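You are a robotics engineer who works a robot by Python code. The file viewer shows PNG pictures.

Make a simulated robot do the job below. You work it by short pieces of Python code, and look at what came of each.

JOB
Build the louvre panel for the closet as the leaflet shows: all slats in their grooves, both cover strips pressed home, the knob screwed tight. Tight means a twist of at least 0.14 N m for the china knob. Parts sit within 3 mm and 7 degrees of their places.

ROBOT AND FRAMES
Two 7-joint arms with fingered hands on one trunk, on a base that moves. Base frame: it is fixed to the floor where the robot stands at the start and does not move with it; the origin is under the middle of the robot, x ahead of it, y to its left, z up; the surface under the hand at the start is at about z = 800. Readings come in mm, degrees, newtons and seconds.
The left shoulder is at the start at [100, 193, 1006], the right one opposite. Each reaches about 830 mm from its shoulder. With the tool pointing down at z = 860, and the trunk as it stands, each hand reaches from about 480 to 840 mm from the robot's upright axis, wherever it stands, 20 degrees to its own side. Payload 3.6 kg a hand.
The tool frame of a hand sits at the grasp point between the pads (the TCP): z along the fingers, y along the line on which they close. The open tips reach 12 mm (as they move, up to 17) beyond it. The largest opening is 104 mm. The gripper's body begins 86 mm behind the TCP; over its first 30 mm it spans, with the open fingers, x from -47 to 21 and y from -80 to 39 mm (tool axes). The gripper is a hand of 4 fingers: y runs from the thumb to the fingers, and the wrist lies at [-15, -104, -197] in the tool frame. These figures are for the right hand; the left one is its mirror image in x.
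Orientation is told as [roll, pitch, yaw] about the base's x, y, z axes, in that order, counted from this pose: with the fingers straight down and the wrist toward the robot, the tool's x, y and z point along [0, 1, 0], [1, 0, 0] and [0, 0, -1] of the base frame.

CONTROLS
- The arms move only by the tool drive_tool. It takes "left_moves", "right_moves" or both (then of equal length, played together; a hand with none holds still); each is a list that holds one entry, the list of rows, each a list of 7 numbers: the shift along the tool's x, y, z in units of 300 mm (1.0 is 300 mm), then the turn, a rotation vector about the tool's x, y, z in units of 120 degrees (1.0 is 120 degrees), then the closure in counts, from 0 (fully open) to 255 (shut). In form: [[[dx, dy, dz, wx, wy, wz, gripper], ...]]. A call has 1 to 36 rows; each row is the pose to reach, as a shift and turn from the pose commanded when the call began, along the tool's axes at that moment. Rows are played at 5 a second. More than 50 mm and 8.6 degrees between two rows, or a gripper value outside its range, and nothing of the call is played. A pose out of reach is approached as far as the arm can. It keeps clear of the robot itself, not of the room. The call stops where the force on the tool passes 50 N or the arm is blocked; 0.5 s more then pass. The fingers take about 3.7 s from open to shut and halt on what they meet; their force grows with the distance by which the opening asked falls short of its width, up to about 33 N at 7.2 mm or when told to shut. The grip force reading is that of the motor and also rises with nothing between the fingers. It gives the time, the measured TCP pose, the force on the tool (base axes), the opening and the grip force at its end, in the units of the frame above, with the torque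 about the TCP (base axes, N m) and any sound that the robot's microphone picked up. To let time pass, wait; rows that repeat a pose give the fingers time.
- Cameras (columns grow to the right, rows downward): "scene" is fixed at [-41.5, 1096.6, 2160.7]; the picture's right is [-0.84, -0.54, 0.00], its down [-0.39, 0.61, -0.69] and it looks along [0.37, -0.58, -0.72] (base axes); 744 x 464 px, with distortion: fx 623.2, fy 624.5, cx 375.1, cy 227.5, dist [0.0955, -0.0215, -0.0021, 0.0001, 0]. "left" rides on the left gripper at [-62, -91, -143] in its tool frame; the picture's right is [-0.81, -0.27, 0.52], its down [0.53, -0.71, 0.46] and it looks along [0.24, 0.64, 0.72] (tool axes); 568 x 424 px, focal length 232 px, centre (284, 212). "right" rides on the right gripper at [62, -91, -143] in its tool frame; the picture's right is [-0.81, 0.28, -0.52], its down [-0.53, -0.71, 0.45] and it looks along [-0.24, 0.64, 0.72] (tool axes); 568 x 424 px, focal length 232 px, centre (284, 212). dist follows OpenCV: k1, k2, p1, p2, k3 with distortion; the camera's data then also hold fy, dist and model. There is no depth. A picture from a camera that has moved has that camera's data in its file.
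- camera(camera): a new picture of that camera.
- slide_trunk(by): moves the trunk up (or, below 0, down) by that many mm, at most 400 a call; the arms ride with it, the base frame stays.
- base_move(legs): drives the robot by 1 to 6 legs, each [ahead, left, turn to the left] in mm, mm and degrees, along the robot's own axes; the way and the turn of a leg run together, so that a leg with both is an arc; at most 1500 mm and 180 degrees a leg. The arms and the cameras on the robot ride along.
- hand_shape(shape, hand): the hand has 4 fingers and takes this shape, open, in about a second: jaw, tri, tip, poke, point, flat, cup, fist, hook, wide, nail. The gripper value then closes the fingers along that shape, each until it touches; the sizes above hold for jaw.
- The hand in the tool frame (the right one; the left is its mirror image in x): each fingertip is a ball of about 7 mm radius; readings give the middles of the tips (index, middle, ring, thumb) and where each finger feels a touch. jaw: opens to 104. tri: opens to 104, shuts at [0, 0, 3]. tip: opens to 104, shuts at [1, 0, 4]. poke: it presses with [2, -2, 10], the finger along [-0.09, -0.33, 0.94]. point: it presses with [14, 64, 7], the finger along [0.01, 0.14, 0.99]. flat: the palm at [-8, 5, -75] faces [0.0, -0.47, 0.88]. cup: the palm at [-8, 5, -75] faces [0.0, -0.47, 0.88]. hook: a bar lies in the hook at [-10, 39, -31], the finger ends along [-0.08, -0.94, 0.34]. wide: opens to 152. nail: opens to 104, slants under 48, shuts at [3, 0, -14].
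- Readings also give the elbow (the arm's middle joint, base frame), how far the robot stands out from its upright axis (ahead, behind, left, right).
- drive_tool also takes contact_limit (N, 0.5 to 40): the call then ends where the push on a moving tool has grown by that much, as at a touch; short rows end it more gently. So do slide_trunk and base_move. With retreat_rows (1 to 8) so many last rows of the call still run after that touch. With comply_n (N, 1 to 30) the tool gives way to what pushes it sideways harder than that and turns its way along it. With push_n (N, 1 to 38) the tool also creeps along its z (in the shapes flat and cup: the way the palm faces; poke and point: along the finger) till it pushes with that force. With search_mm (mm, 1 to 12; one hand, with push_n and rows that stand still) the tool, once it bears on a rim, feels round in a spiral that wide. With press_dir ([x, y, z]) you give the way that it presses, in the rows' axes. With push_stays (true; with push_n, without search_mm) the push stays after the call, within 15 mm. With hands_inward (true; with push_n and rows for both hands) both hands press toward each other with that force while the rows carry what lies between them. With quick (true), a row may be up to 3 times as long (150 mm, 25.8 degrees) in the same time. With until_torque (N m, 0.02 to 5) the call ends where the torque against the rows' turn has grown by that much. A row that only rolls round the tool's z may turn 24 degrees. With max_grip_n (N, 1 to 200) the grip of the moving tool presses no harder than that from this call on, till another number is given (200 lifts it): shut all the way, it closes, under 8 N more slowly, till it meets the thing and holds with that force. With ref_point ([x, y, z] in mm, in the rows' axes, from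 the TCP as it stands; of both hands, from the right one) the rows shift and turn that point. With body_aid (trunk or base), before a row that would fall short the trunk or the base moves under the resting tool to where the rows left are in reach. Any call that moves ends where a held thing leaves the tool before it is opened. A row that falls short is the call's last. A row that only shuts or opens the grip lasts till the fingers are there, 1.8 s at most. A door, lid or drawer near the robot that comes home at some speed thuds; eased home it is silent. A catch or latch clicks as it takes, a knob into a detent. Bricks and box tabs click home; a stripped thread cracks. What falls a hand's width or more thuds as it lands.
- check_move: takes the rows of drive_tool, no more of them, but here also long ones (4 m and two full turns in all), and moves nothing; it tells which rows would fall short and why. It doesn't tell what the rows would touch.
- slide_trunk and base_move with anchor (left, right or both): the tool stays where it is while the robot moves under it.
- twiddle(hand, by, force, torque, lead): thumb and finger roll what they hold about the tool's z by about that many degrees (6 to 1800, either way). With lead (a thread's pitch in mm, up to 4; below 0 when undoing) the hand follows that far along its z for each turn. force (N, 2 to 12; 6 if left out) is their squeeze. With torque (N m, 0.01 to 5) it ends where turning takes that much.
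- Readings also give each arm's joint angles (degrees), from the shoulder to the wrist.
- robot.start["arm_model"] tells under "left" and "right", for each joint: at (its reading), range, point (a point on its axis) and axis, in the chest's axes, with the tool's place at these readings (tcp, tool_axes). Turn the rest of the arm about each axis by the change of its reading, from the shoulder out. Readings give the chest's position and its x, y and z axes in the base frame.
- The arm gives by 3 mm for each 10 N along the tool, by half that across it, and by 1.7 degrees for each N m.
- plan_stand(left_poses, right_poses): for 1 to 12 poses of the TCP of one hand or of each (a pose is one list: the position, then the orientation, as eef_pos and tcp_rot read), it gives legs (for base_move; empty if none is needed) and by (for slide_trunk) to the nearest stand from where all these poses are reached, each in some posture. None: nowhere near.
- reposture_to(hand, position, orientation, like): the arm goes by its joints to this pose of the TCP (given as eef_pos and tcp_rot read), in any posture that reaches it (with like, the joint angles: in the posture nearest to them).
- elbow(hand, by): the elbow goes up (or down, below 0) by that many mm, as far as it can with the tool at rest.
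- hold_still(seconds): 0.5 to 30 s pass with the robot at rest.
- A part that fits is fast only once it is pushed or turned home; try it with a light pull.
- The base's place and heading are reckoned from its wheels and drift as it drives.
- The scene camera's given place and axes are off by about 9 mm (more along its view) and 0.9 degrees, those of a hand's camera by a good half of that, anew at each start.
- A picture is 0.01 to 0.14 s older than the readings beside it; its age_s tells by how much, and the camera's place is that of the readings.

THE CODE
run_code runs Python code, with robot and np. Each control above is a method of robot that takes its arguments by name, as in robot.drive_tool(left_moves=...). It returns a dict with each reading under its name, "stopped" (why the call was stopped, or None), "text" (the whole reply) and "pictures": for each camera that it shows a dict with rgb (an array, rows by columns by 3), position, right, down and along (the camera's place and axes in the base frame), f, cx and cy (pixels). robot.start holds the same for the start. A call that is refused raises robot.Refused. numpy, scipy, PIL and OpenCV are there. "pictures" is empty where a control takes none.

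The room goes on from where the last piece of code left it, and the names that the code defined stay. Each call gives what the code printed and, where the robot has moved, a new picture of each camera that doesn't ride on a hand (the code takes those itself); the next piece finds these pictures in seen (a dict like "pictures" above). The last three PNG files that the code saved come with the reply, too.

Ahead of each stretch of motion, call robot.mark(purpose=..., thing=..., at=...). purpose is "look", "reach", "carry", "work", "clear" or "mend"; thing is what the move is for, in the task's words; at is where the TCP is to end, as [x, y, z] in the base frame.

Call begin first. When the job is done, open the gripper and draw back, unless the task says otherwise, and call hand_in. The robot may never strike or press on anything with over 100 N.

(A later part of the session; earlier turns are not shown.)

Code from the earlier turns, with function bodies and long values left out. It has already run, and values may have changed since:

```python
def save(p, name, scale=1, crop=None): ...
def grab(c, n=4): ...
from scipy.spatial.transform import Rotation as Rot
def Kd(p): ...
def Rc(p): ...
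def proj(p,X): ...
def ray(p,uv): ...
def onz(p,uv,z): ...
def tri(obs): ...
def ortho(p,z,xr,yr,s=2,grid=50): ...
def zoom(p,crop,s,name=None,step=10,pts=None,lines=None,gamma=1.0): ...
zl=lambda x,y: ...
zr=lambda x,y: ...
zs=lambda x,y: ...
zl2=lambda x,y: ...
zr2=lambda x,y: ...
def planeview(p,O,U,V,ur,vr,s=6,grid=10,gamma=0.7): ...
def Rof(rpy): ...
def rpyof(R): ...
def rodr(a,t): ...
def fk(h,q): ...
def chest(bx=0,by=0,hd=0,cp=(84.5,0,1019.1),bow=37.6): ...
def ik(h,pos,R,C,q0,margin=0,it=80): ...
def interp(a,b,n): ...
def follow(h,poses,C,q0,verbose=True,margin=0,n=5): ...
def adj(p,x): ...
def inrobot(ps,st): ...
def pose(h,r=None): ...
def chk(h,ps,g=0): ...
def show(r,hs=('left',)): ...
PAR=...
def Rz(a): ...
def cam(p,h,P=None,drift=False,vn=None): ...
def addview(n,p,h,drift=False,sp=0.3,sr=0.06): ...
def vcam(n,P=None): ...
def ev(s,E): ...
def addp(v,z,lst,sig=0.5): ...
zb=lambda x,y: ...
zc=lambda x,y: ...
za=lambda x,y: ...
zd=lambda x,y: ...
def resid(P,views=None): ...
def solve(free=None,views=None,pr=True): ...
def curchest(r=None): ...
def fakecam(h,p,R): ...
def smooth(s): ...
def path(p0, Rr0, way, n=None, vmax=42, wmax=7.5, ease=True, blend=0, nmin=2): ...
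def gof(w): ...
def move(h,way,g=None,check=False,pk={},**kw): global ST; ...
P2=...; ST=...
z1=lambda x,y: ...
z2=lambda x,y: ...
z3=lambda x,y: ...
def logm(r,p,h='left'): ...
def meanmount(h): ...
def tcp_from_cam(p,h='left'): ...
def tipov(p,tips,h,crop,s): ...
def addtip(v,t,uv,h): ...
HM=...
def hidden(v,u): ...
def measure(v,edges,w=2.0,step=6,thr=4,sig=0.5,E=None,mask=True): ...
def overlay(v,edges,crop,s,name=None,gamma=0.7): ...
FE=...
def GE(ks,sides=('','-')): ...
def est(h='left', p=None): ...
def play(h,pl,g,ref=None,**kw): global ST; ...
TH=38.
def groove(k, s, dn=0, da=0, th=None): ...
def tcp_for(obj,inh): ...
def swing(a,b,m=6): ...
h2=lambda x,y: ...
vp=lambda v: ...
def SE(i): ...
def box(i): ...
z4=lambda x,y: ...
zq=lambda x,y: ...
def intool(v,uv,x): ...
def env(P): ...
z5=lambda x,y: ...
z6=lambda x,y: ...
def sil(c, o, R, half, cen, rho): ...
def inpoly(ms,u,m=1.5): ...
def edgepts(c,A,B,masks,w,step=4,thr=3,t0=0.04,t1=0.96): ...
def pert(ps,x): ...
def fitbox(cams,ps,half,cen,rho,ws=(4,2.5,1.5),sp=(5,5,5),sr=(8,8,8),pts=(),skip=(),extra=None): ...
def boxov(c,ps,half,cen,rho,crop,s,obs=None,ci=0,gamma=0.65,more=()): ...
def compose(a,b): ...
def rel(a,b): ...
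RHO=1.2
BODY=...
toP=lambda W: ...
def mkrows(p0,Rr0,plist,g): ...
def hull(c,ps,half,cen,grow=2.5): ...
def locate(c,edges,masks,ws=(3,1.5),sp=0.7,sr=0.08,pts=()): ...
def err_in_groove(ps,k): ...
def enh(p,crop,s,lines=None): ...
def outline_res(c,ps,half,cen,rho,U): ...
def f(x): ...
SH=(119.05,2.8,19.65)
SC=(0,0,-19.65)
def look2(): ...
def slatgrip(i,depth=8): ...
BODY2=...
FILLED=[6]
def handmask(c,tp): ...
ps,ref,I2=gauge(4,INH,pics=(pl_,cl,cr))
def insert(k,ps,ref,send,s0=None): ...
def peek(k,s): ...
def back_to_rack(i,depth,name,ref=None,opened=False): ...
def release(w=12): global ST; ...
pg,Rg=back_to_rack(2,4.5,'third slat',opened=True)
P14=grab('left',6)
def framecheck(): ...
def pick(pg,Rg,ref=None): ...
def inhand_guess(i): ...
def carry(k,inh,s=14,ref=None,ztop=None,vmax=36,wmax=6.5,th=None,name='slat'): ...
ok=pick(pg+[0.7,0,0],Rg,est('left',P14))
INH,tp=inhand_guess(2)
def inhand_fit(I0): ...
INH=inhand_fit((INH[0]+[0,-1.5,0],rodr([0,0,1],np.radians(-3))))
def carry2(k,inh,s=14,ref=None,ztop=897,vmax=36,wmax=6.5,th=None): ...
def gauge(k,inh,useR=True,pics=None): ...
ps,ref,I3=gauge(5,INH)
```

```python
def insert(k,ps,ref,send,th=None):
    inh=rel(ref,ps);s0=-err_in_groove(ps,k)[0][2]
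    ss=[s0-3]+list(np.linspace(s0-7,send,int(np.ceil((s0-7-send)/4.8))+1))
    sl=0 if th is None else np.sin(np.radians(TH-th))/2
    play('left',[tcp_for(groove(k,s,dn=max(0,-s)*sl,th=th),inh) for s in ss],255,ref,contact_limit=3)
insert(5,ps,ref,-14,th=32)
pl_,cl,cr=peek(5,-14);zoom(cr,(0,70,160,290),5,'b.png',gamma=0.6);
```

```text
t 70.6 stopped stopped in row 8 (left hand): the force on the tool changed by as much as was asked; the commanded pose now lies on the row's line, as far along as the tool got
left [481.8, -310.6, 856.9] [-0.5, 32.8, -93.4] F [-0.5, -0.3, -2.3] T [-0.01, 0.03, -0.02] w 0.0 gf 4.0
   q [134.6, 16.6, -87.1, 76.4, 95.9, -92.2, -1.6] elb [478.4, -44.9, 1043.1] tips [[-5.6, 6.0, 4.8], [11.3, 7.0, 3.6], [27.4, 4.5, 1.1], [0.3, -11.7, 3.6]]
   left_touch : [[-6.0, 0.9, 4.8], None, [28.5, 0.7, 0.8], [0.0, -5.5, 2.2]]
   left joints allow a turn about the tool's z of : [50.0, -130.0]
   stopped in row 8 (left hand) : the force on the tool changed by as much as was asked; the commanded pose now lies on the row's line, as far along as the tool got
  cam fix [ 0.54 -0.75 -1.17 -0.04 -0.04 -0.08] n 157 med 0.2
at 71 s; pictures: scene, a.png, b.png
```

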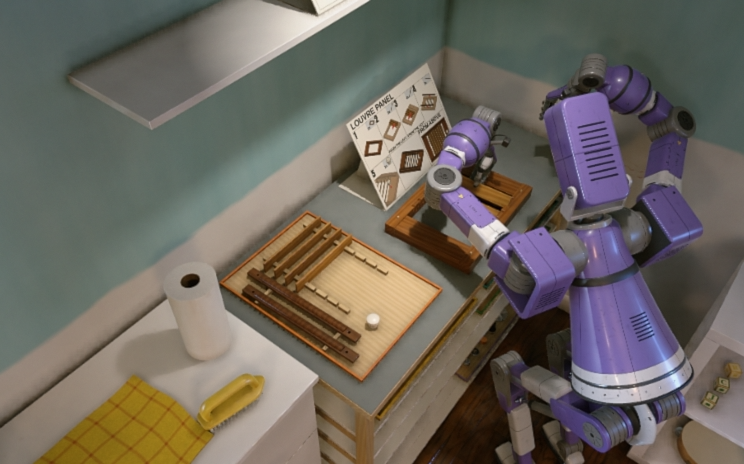

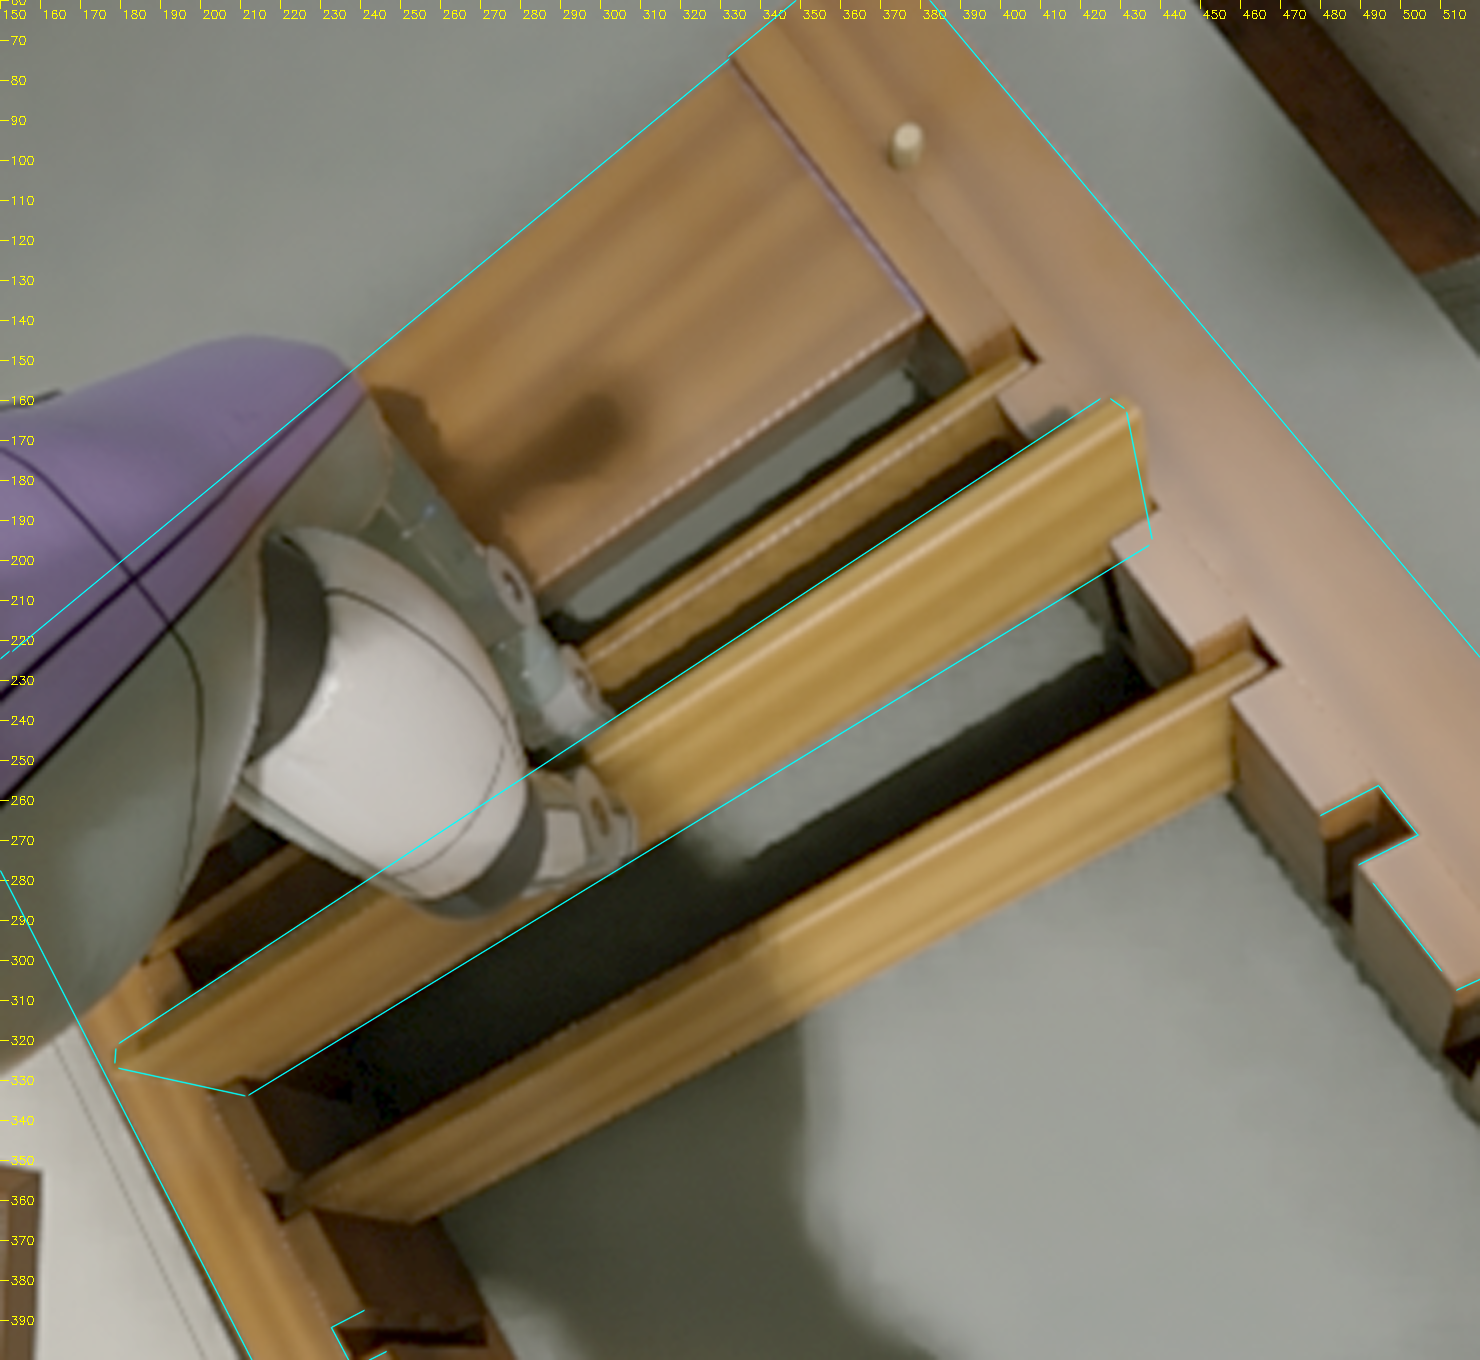

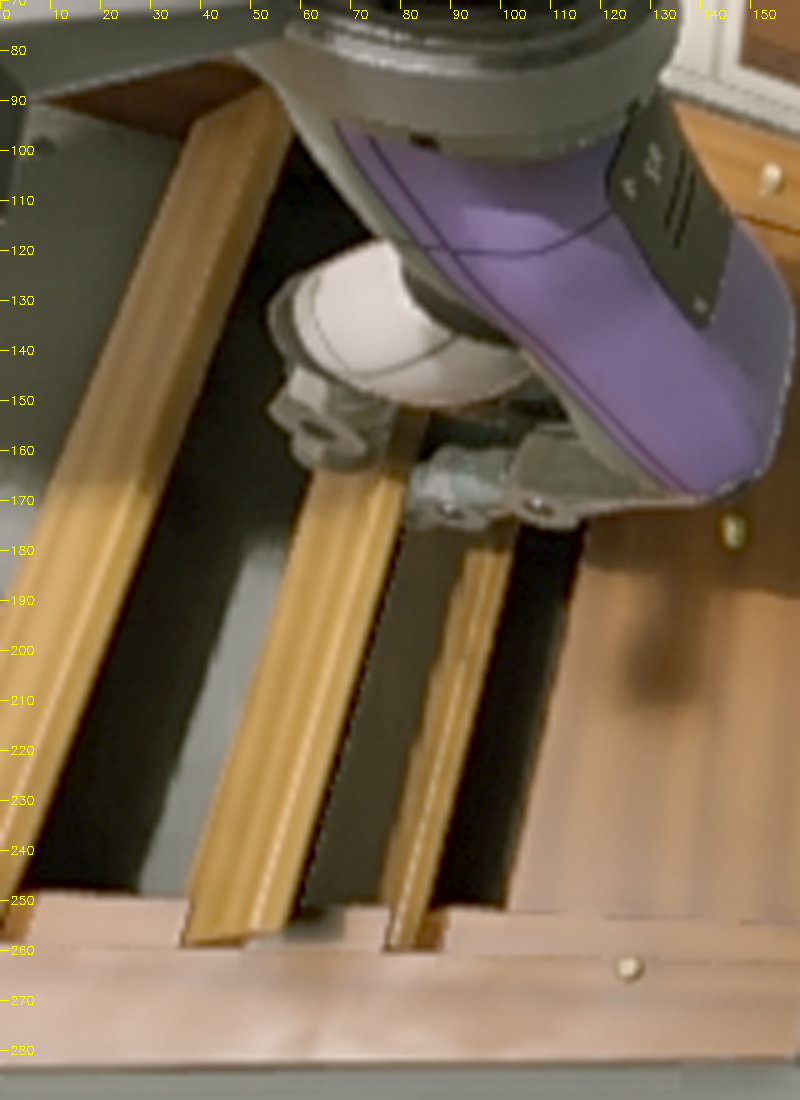

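```python
release(10)
pl_,cl,cr=peek(5,-44);zoom(cr,(0,70,160,290),4,'b.png',gamma=0.6);
```

```text
t 72.5 stopped None
left [481.9, -310.7, 857.3] [-0.5, 32.8, -93.4] F [0.2, -0.2, 0.5] T [0.02, 0.02, 0.0] w 10.7 gf 0.1
   q [134.6, 16.6, -87.1, 76.4, 95.9, -92.2, -1.6] elb [478.4, -44.9, 1043.1] tips [[-5.9, 12.4, 3.7], [11.5, 11.8, 4.0], [27.5, 12.6, 0.5], [-0.6, -12.3, 3.0]]
   left_mean force : [-0.16, -0.41, -0.59]
   right_mean force : [0.0, 0.06, 0.06]
   left joints allow a turn about the tool's z of : [50.0, -130.0]
  cam fix [ 0.54 -0.7  -1.16 -0.05 -0.05 -0.08] n 160 med 0.21
at 73 s; pictures: scene, a.png, b.png
```

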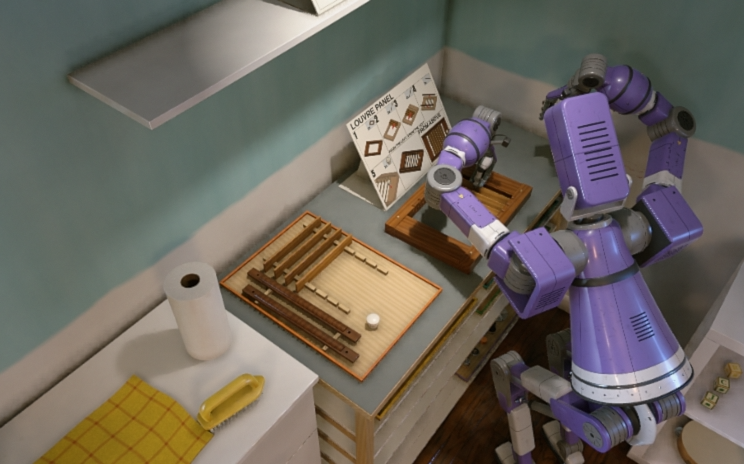

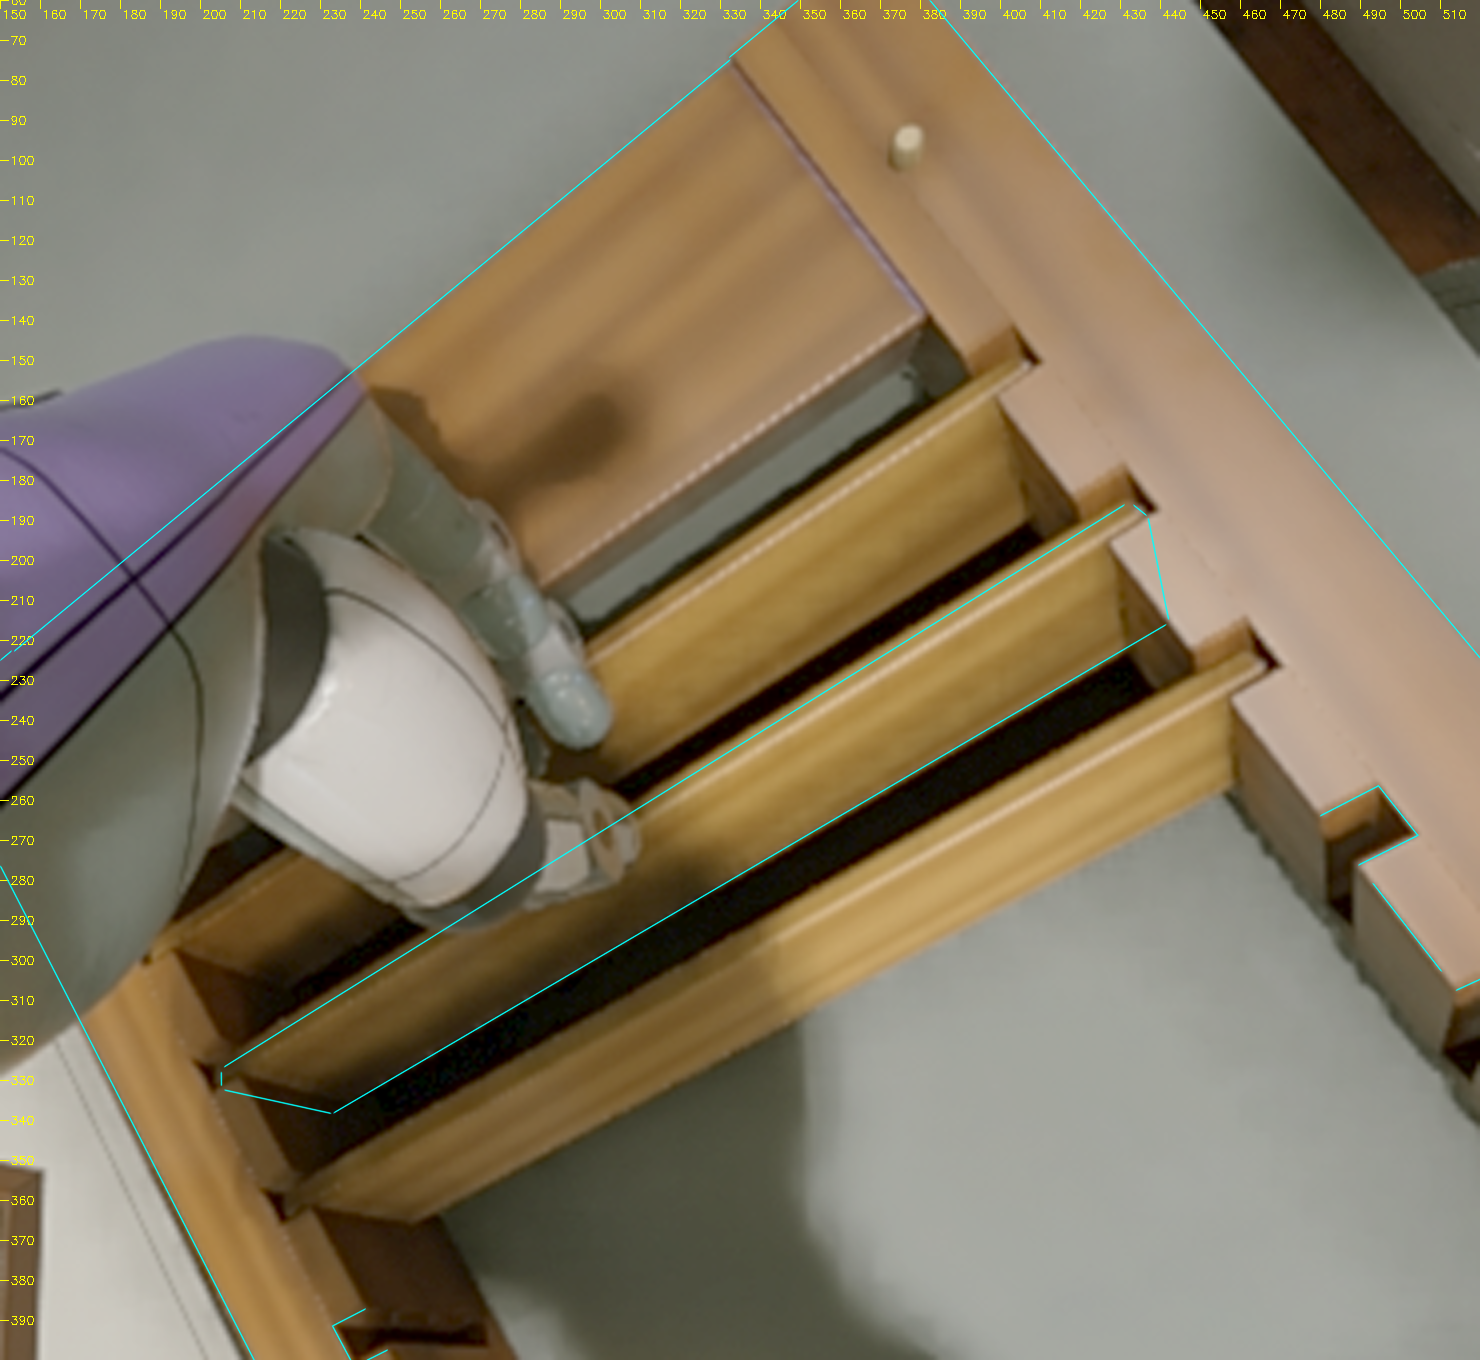

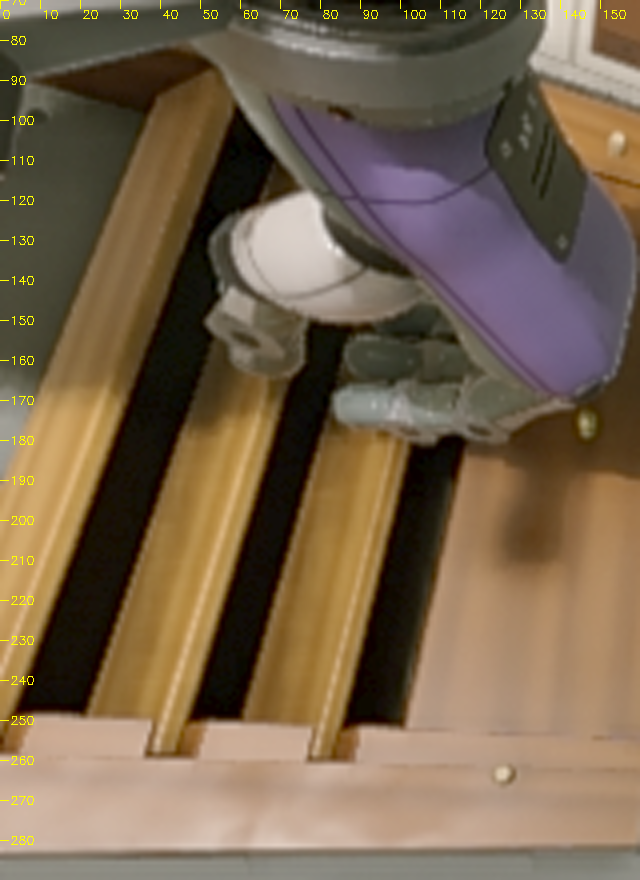

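```python
FILLED.append(5)
def back_to_rack(i,depth,name,ref=None):
    ref=ref or est('left');pg,Rg=slatgrip(i,depth);pre=(np.array([pg[0],pg[1],864.]),Rg)
    up=(np.array([ref[0][0],ref[0][1]+12,882.]),ref[1])
    out=[] if ref[0][2]>848 else [(ref[0]+ref[1]@np.array([0,-2,-14.]),ref[1])]
    pl=path(*ref,out+swing(up,(pre[0]+[-4,-16,16],Rg))+[pre],blend=12,vmax=44,wmax=7.8)
    robot.mark(purpose='reach',thing=name,at=pg.tolist())
    play('left',pl,gof(14),ref)
    p=grab('left',6);c=cam(p,'L');tp=tcp_from_cam(p)
    ps0=(env(PAR)['K'](i,0,0,-39.3),Rg)
    ps,x,sd,obs=fitbox([(c,[BODY])],ps0,SH,SC,RHO,ws=(3,2,1.2),sp=(3,3,0.7),sr=(3,0.2,0.4))
    g=ps[0]+ps[1]@np.array([-2,0,-39.3+depth+4])+[0,0,4]
    print('slat seen',g-pg,'tool',tp[0]-pre[0],'vs reading',tp[0]-pose('left')[0])
    save(boxov(c,ps,SH,SC,RHO,(150,130,470,370),3,obs),'c.png')
    return g,Rg,tp
g,Rg,tp=back_to_rack(3,7,'fourth slat')
```

```text
t 76.4 stopped None
left [704.5, 192.0, 863.9] [-0.2, 0.2, -3.9] F [0.7, 0.4, 0.2] T [-0.02, 0.03, 0.0] w 14.8 gf 0.1
   q [131.2, 96.4, -83.2, 95.3, 74.0, -67.3, 28.3] elb [342.7, 332.7, 1009.5] tips [[-6.1, 13.9, 4.0], [10.8, 15.4, 4.2], [26.8, 14.9, 1.0], [-0.4, -15.1, 3.3]]
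   left joints allow a turn about the tool's z of : [90.0, -140.0]
slat seen [-1.02  1.2  -0.48] tool [ 1.09 -0.12 -0.27] vs reading [ 0.24 -0.53 -0.17]
at 76 s; pictures: scene, c.png
```

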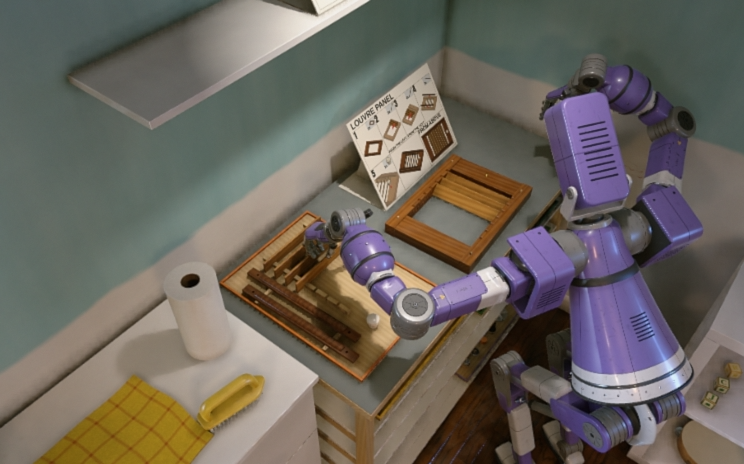

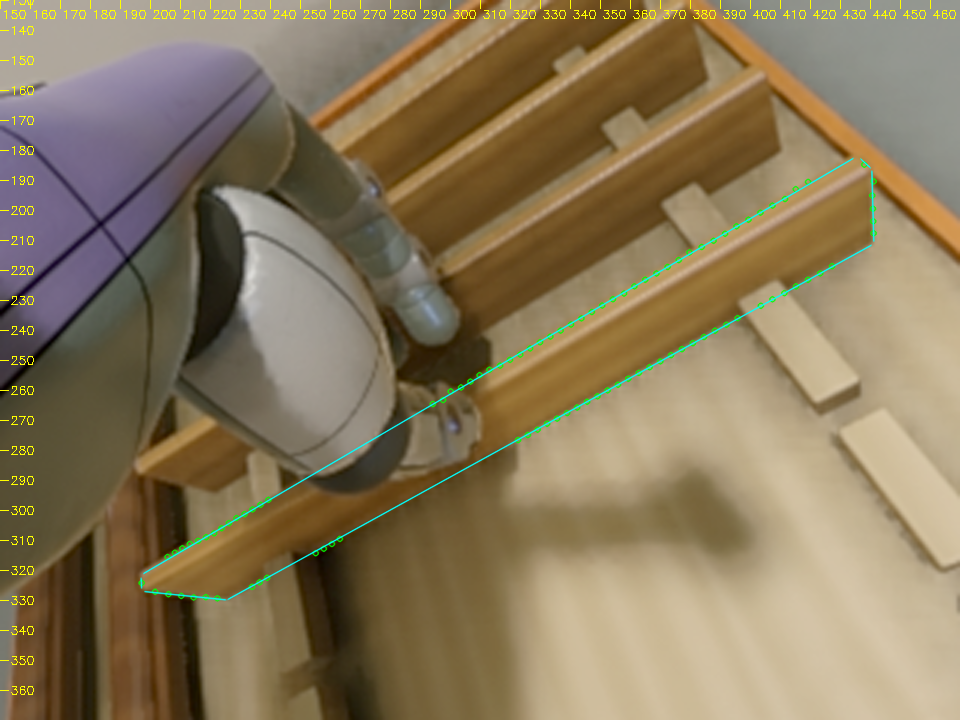

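```python
def pick(pg,Rg,ref):
    h=ref[0][2]-pg[2]
    pl=[(pg+[0,0,z*h],Rg) for z in(0.7,0.35,0.1,0,0)]
    play('left',pl,[gof(14),gof(14),gof(11),255,255],ref,max_grip_n=4)
    t=ST.get('left_touch')
    return ST['stopped'] is None and 2.5<ST['left_finger_force']<7 and t is not None and t[0] is not None and t[3] is not None and (t[1] is not None or t[2] is not None)
def guess(g,depth):
    p=grab('left',3);tp=tcp_from_cam(p);c=cam(p,'L');tips=np.array(ST['left_fingertips'])
    I0=(np.array([2.5,(tips[0,1]+tips[3,1])/2,39.3-depth]),np.eye(3))
    ps,x,sd,obs=fitbox([(c,[BODY2])],compose(tp,I0),SH,SC,RHO,ws=(3,2,1.2),sr=(3,0.3,0.7));I=rel(tp,ps)
    full=ST['left_touch'][1] is not None
    R=Rot.from_rotvec([-2.3,-0.5,-4.5] if full else [-0.8,-0.5,-2],degrees=True).as_matrix()
    return (np.array([I[0][0],I0[0][1]+(1.2 if full else 0.5),I[0][2]]),R),est('left',p)
ok=pick(g+[-0.3,0,0],Rg,tp);print(ok)
if ok:
    INH,tp=guess(g,7);print(INH[0]);carry(0,INH,ref=tp,th=37,name='fourth slat')
    ps,ref,I3=gauge(0,INH,useR=False)
```

```text
t 77.9 stopped None
left [702.2, 192.1, 836.9] [0.1, -0.2, -4.4] F [0.4, 0.7, -0.3] T [0.02, 0.02, -0.03] w 1.8 gf 4.7
   q [128.4, 97.8, -85.6, 97.0, 72.9, -62.0, 29.7] elb [337.3, 339.6, 1007.1] tips [[-5.9, 7.6, 4.1], [11.3, 6.9, 3.5], [27.6, 6.9, -0.1], [0.6, -11.4, 3.1]]
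   left_touch : [[-6.6, 1.7, 5.3], [11.1, 1.2, 4.2], [27.2, 1.2, 1.3], [-0.1, -4.5, 3.2]]
   left joints allow a turn about the tool's z of : [100.0, -150.0]
True
[ 2.36 -0.7  31.74]
t 83.0 stopped None
left [487.7, -157.9, 875.4] [-3.1, 38.7, -97.4] F [0.5, 0.5, -0.1] T [-0.01, -0.04, 0.02] w 1.0 gf 3.9
   q [135.6, 40.2, -84.6, 101.1, 100.5, -101.0, -1.8] elb [496.3, 85.7, 1045.2] tips [[-5.9, 7.6, 4.1], [11.3, 6.9, 3.5], [27.0, 4.3, -0.4], [0.6, -11.4, 3.1]]
   left_touch : [[-6.2, 2.1, 4.0], [8.8, 0.4, 4.3], [26.9, -1.3, 1.2], [-0.1, -5.6, 2.6]]
   left joints allow a turn about the tool's z of : [90.0, -160.0]
23 goal [ 488.04 -157.39  875.52] [ -3.08  39.18 -97.6 ]
  cam fix [ 0.14 -0.31 -0.05 -0.1  -0.05  0.07] n 204 med 0.22
left only [  0.7    0.71 -16.2 ] [-1.22  1.09 -0.71] sd [0.47 0.24 0.47 0.36 0.52 0.29]
in hand [ 3.34 -0.39 31.68] [-2.13  0.77 -5.23]
at 83 s; pictures: scene, a.png
```

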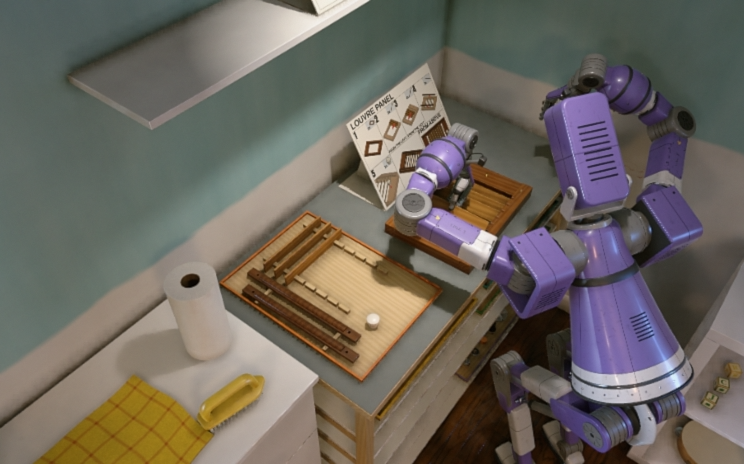

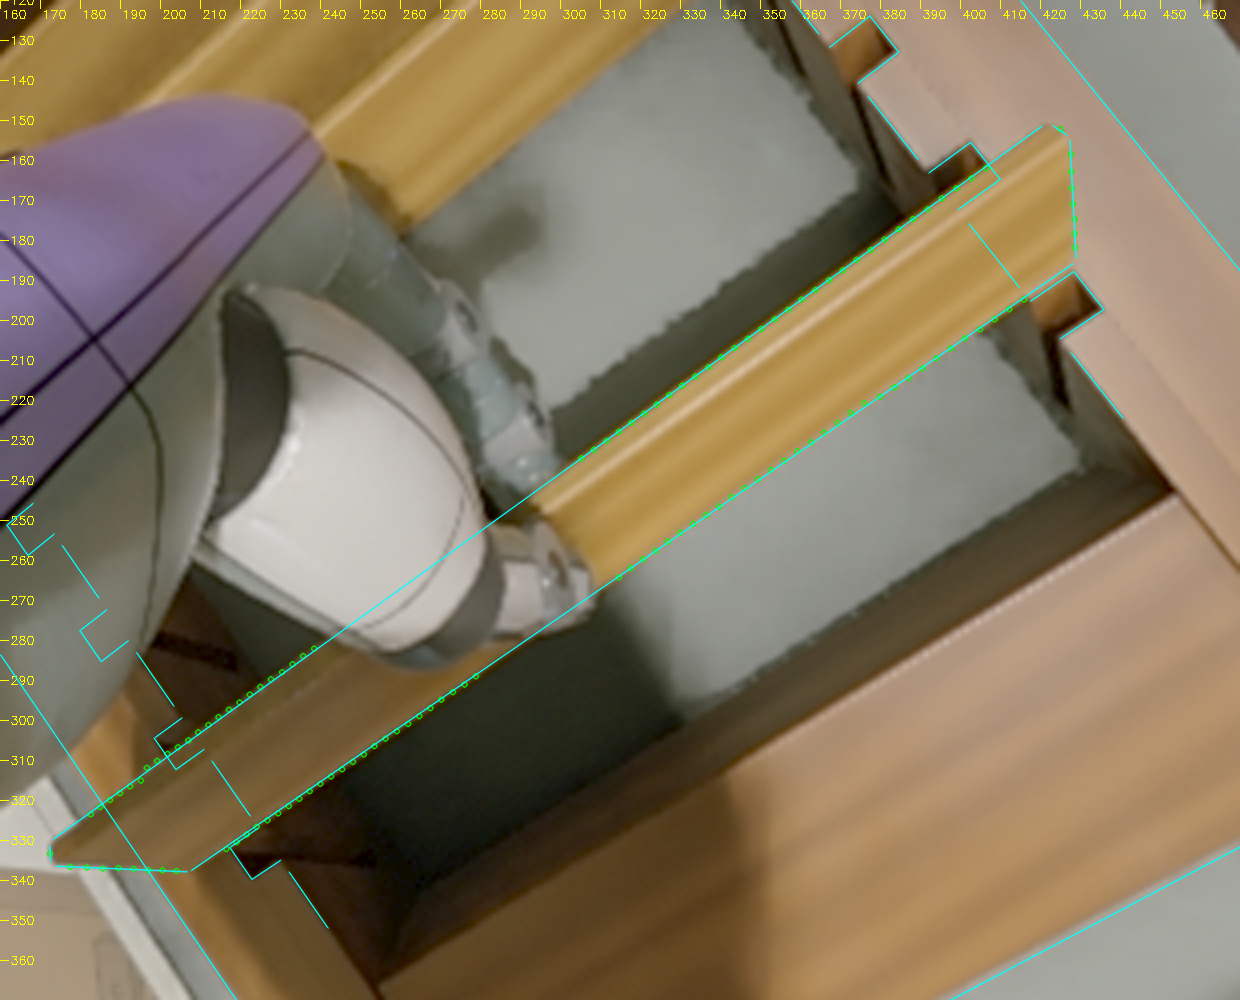

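```python
BIAS=np.array([0.27,0,-0.25,-0.5,-0.3,0.2])
def depth_now(k,ps,ref):
    return -err_in_groove(compose(est('left'),rel(ref,ps)),k)[0][2]
def seated(k,cl):
    # how far the slat's outline lies from its home place, along the groove
    out=[]
    for key,A,B in sil(cl,*groove(k,-44,dn=0.7),SH,np.array(SC),RHO):
        if key[0]==0 and key[2]==-1:
            for t0,t1 in((0.06,0.3),(0.8,0.94)):
                l=edgepts(cl,A,B,[BODY],4,t0=t0,t1=t1)
                out.append(round(float(np.median([(u-proj(cl,A+t*(B-A)))@n for t,u,n in l])),2) if len(l)>3 else None)
    print('top edge off (px)',out);return out[0] is not None and abs(out[0])<1.5
ps=pert(ps,BIAS);insert(0,ps,ref,-30,th=37);d=depth_now(0,ps,ref);print('s',d)
if d<-18:
    release(10);pl_,cl,cr=peek(0,-44)
    if seated(0,cl):
        FILLED.append(0);g,Rg,tp=back_to_rack(4,7,'fifth slat')
```

```text
t 85.5 stopped None
left [490.3, -127.7, 839.5] [-4.1, 39.6, -98.1] F [-0.4, 0.7, -0.8] T [0.01, -0.01, 0.05] w 1.2 gf 4.2
   q [131.6, 45.5, -85.9, 106.0, 97.6, -98.9, -2.9] elb [496.3, 111.2, 1026.6] tips [[-6.4, 8.5, 4.4], [11.3, 6.9, 3.5], [26.8, 5.9, -0.6], [0.1, -10.9, 3.2]]
   left_touch : [[-6.1, 2.0, 3.8], [10.0, -0.2, 3.5], None, [-0.4, -3.3, 3.0]]
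   left joints allow a turn about the tool's z of : [100.0, -160.0]
s -29.83005215080152
t 86.8 stopped None
left [490.2, -128.0, 839.8] [-4.1, 39.6, -98.2] F [0.4, 0.2, 0.4] T [0.02, -0.01, 0.01] w 8.2 gf 0.1
   q [131.6, 45.5, -85.9, 106.0, 97.7, -98.9, -2.9] elb [496.3, 111.2, 1026.6] tips [[-5.6, 12.2, 4.5], [11.1, 13.1, 3.5], [27.1, 12.1, -0.3], [0.2, -12.7, 3.0]]
   left_mean force : [0.15, -0.13, -0.31]
   right_mean force : [-0.01, 0.01, 0.07]
   left joints allow a turn about the tool's z of : [100.0, -160.0]
  cam fix [ 1.37 -0.71 -0.26  0.01 -0.07  0.02] n 176 med 0.14
top edge off (px) [0.2, 0.6]
t 90.9 stopped None
left [741.7, 190.2, 862.5] [-0.4, 0.1, -4.0] F [-0.6, 0.5, 0.2] T [0.0, -0.01, 0.02] w 11.8 gf 0.0
   q [121.7, 90.0, -74.6, 85.2, 74.8, -65.5, 24.8] elb [371.3, 314.2, 1012.2] tips [[-6.0, 14.0, 3.6], [10.7, 14.3, 3.6], [27.1, 14.0, 0.1], [-0.1, -14.9, 2.4]]
   left joints allow a turn about the tool's z of : [70.0, -120.0]
slat seen [-1.32  0.64  0.85] tool [-2.32 -0.38 -0.67] vs reading [-0.6  -1.92  0.83]
at 91 s; pictures: scene, a.png, c.png
```

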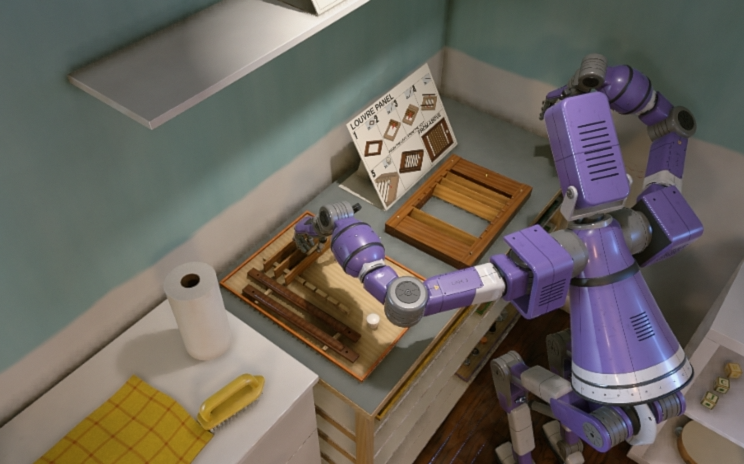

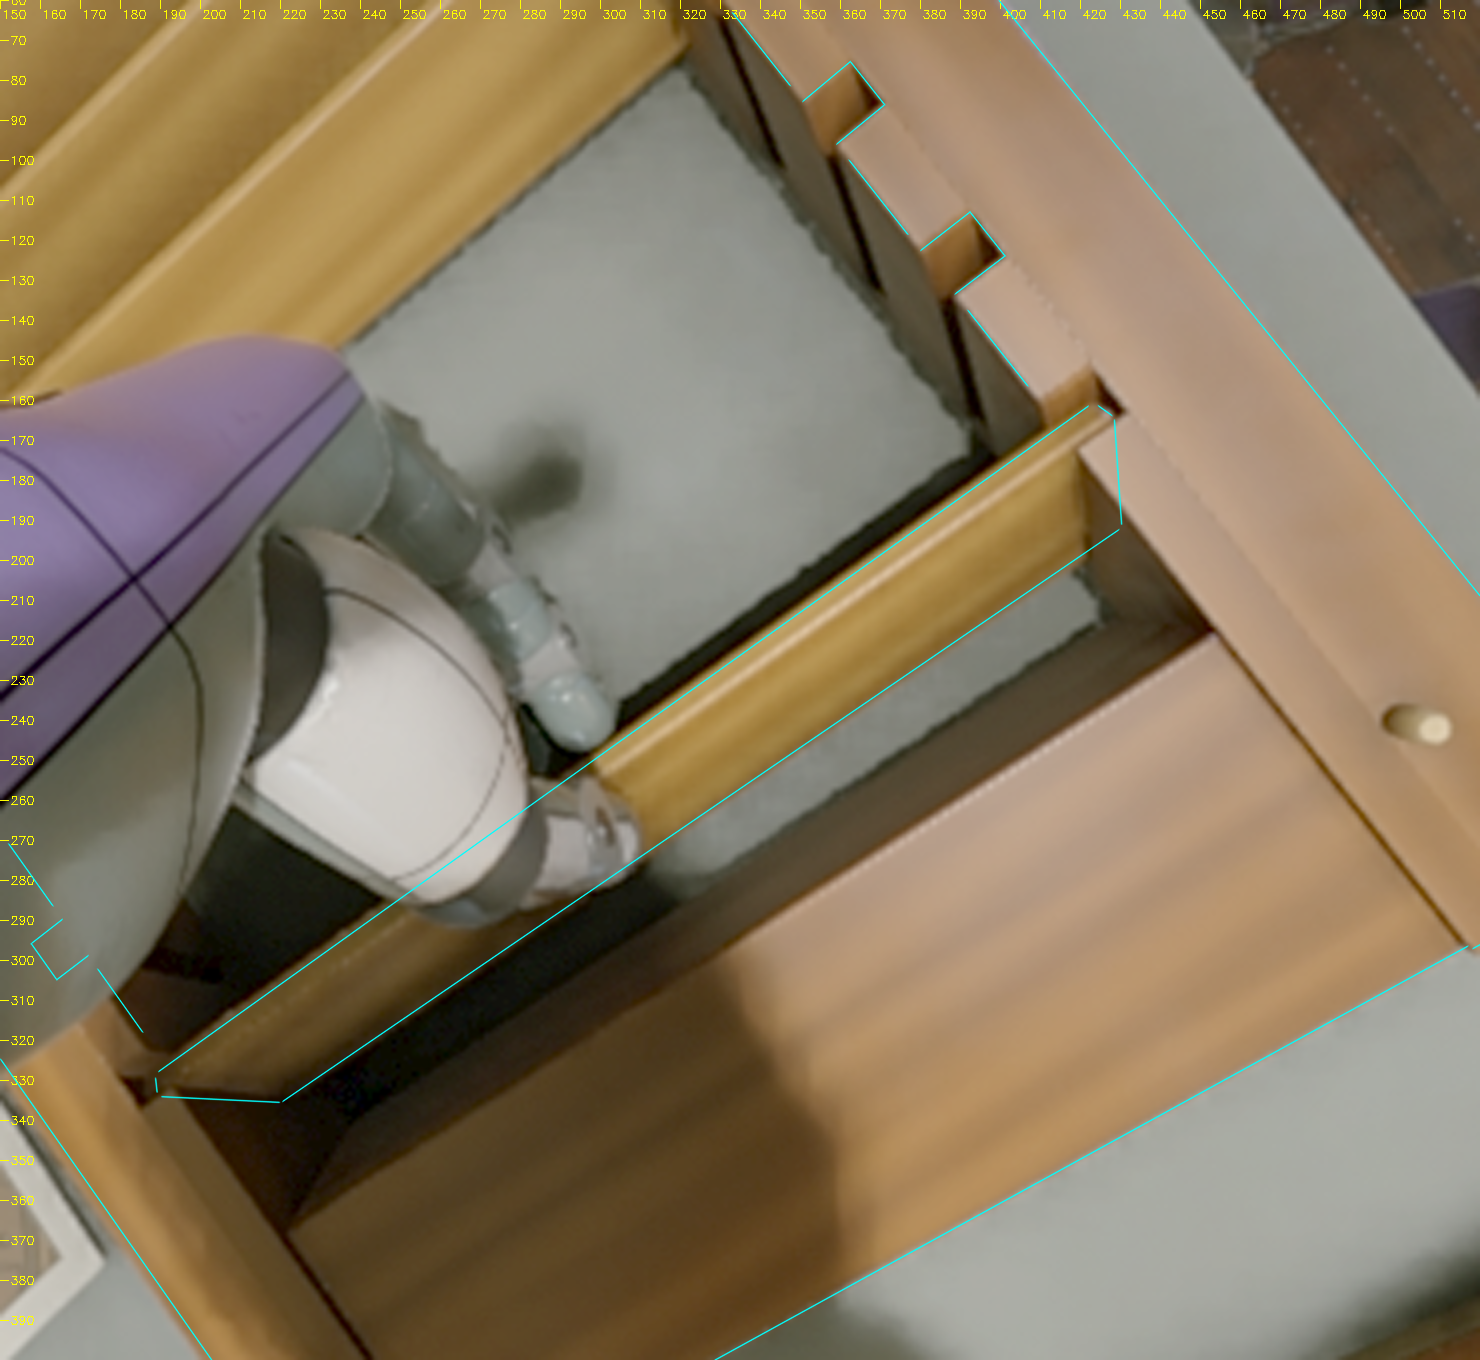

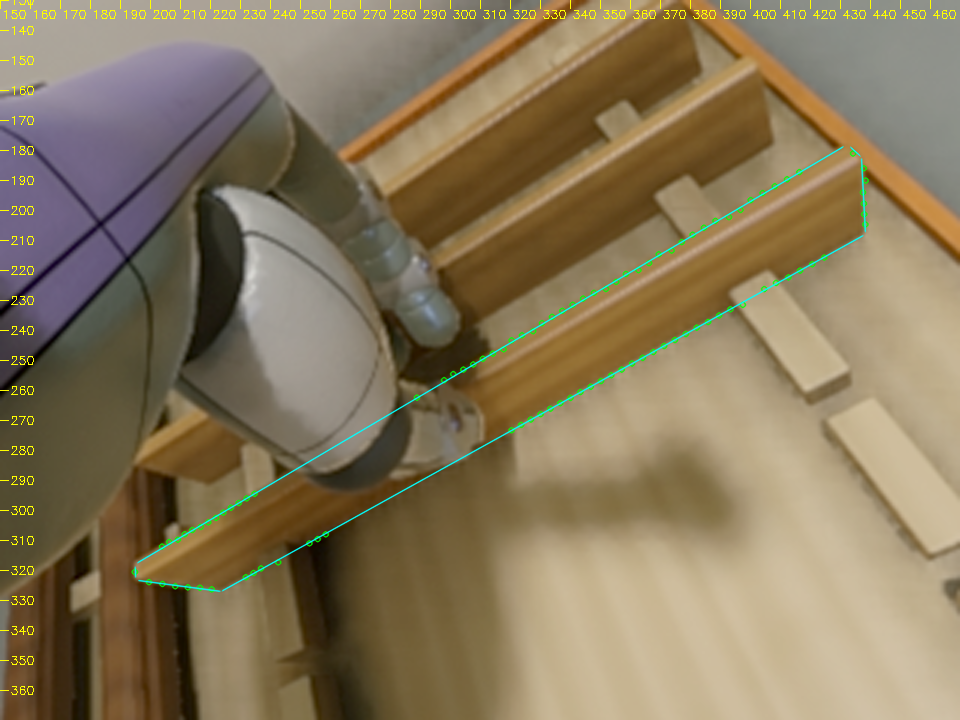

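```python
ok=pick(g+[-0.3,0,0],Rg,tp);print(ok)
if ok:
    INH,tp=guess(g,7);print(INH[0]);carry(1,INH,ref=tp,th=37,name='fifth slat')
    ps,ref,I3=gauge(1,INH,useR=False)
```

```text
t 92.4 stopped None
left [741.9, 189.9, 838.3] [0.0, -0.2, -4.5] F [0.0, -0.2, 1.0] T [0.01, -0.03, -0.05] w 0.3 gf 4.2
   q [118.8, 90.7, -76.5, 85.9, 74.6, -60.5, 25.6] elb [365.2, 317.7, 1008.8] tips [[-5.7, 7.7, 5.2], [10.7, 6.6, 4.3], [27.7, 5.9, 1.6], [-1.1, -10.8, 3.9]]
   left_touch : [[-6.4, 0.9, 5.1], [11.3, 1.0, 4.7], [27.8, 1.4, 2.0], [0.2, -5.7, 3.7]]
   left joints allow a turn about the tool's z of : [70.0, -120.0]
True
[ 2.8  -0.35 32.02]
t 97.4 stopped None
left [487.1, -192.8, 873.0] [-3.0, 39.6, -97.1] F [0.5, -0.1, 0.1] T [0.01, -0.04, 0.0] w 0.3 gf 4.3
   q [134.7, 33.4, -85.1, 94.7, 99.1, -100.9, -1.4] elb [496.6, 43.5, 1046.9] tips [[-7.0, 7.9, 4.9], [10.7, 6.6, 4.3], [27.5, 3.4, 1.7], [-1.3, -9.8, 4.3]]
   left_touch : [[-7.0, 2.5, 4.0], None, [27.4, -2.0, 0.8], [-0.3, -4.8, 4.2]]
   left joints allow a turn about the tool's z of : [70.0, -150.0]
23 goal [ 486.55 -191.18  875.97] [ -3.08  39.18 -97.6 ]
  cam fix [ 0.71 -0.61 -0.72  0.01  0.06  0.01] n 201 med 0.29
left only [ -0.32   1.57 -13.6 ] [ 3.06  1.93 -2.95] sd [0.52 0.22 0.42 0.38 0.55 0.34]
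in hand [ 1.37 -1.52 32.96] [ 1.4   1.52 -7.11]
at 97 s; pictures: scene, a.png
```

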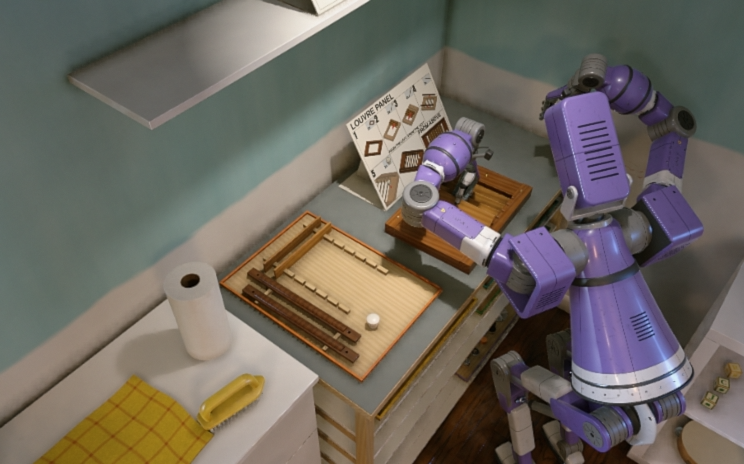

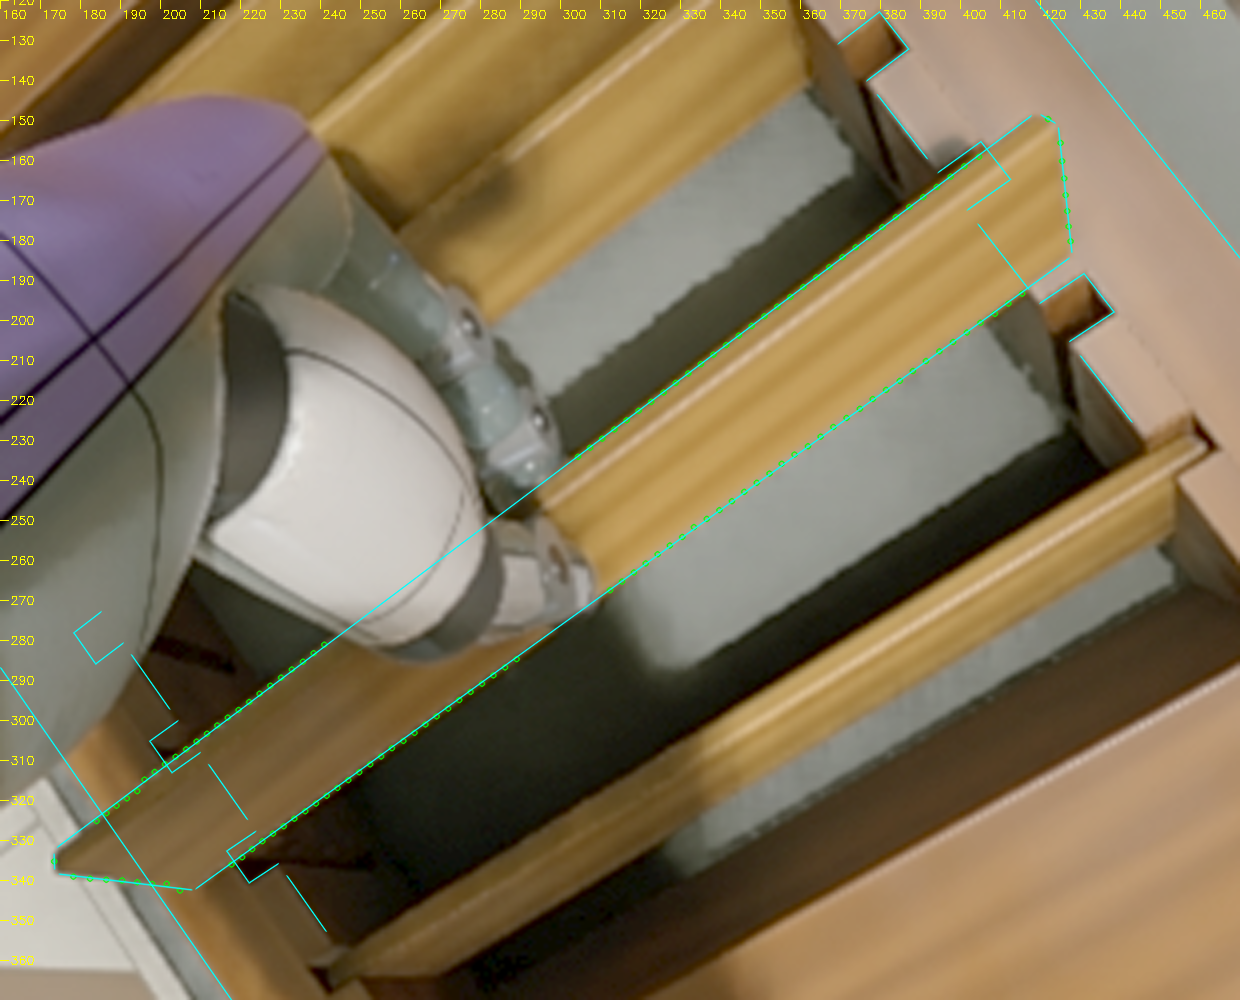

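```python
ps=pert(ps,BIAS);insert(1,ps,ref,-28,th=37);d=depth_now(1,ps,ref);print('s',d)
if d<-18:
    release(10);pl_,cl,cr=peek(1,-44)
    if seated(1,cl):
        FILLED.append(1);g,Rg,tp=back_to_rack(5,6,'sixth slat')
else: pl_,cl,cr=peek(1,d)
```

```text
t 100.2 stopped stopped in row 10 (left hand): the force on the tool changed by as much as was asked; the commanded pose now lies on the row's line, as far along as the tool got
left [491.5, -165.7, 843.0] [-6.3, 35.4, -100.3] F [0.4, 0.0, 1.0] T [0.04, -0.03, 0.04] w 0.3 gf 4.1
   q [130.0, 41.2, -83.6, 100.4, 98.6, -96.7, -5.1] elb [498.8, 87.0, 1023.3] tips [[-5.5, 7.1, 4.9], [11.4, 5.8, 2.8], [27.6, 3.2, 1.0], [0.3, -10.3, 4.3]]
   left_touch : [[-7.1, 2.4, 4.0], [10.0, 0.2, 3.5], [26.3, -1.7, 0.1], [0.7, -4.2, 4.4]]
   left joints allow a turn about the tool's z of : [90.0, -170.0]
   stopped in row 10 (left hand) : the force on the tool changed by as much as was asked; the commanded pose now lies on the row's line, as far along as the tool got
s -26.696926546478423
t 101.6 stopped None
left [491.5, -165.6, 842.6] [-6.3, 35.4, -100.3] F [-0.8, 0.0, 0.4] T [0.01, 0.01, 0.02] w 9.6 gf 0.0
   q [130.0, 41.2, -83.6, 100.4, 98.6, -96.7, -5.1] elb [498.8, 87.0, 1023.3] tips [[-5.9, 12.0, 3.2], [11.5, 12.3, 3.3], [27.6, 13.2, 0.1], [0.3, -12.0, 3.2]]
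   left_mean force : [-0.08, -0.05, 0.22]
   right_mean force : [0.06, 0.09, -0.22]
   left joints allow a turn about the tool's z of : [90.0, -170.0]
  cam fix [ 2.04 -0.19  0.55  0.02 -0.04  0.02] n 170 med 0.17
top edge off (px) [0.1, 0.7]
t 105.7 stopped None
left [783.2, 186.1, 865.0] [0.1, 0.1, -4.3] F [0.1, -0.3, 0.4] T [-0.02, -0.02, 0.02] w 13.1 gf 0.2
   q [125.3, 81.6, -76.7, 71.9, 74.8, -65.4, 18.6] elb [409.0, 281.9, 1011.0] tips [[-6.3, 14.1, 3.7], [10.9, 14.4, 4.5], [27.7, 15.6, 0.2], [-0.5, -15.0, 3.1]]
   left joints allow a turn about the tool's z of : [50.0, -100.0]
slat seen [-0.56  1.21  0.51] tool [ 0.82 -0.75  1.79] vs reading [ 1.18 -1.13  0.79]
at 106 s; pictures: scene, a.png, c.png
```

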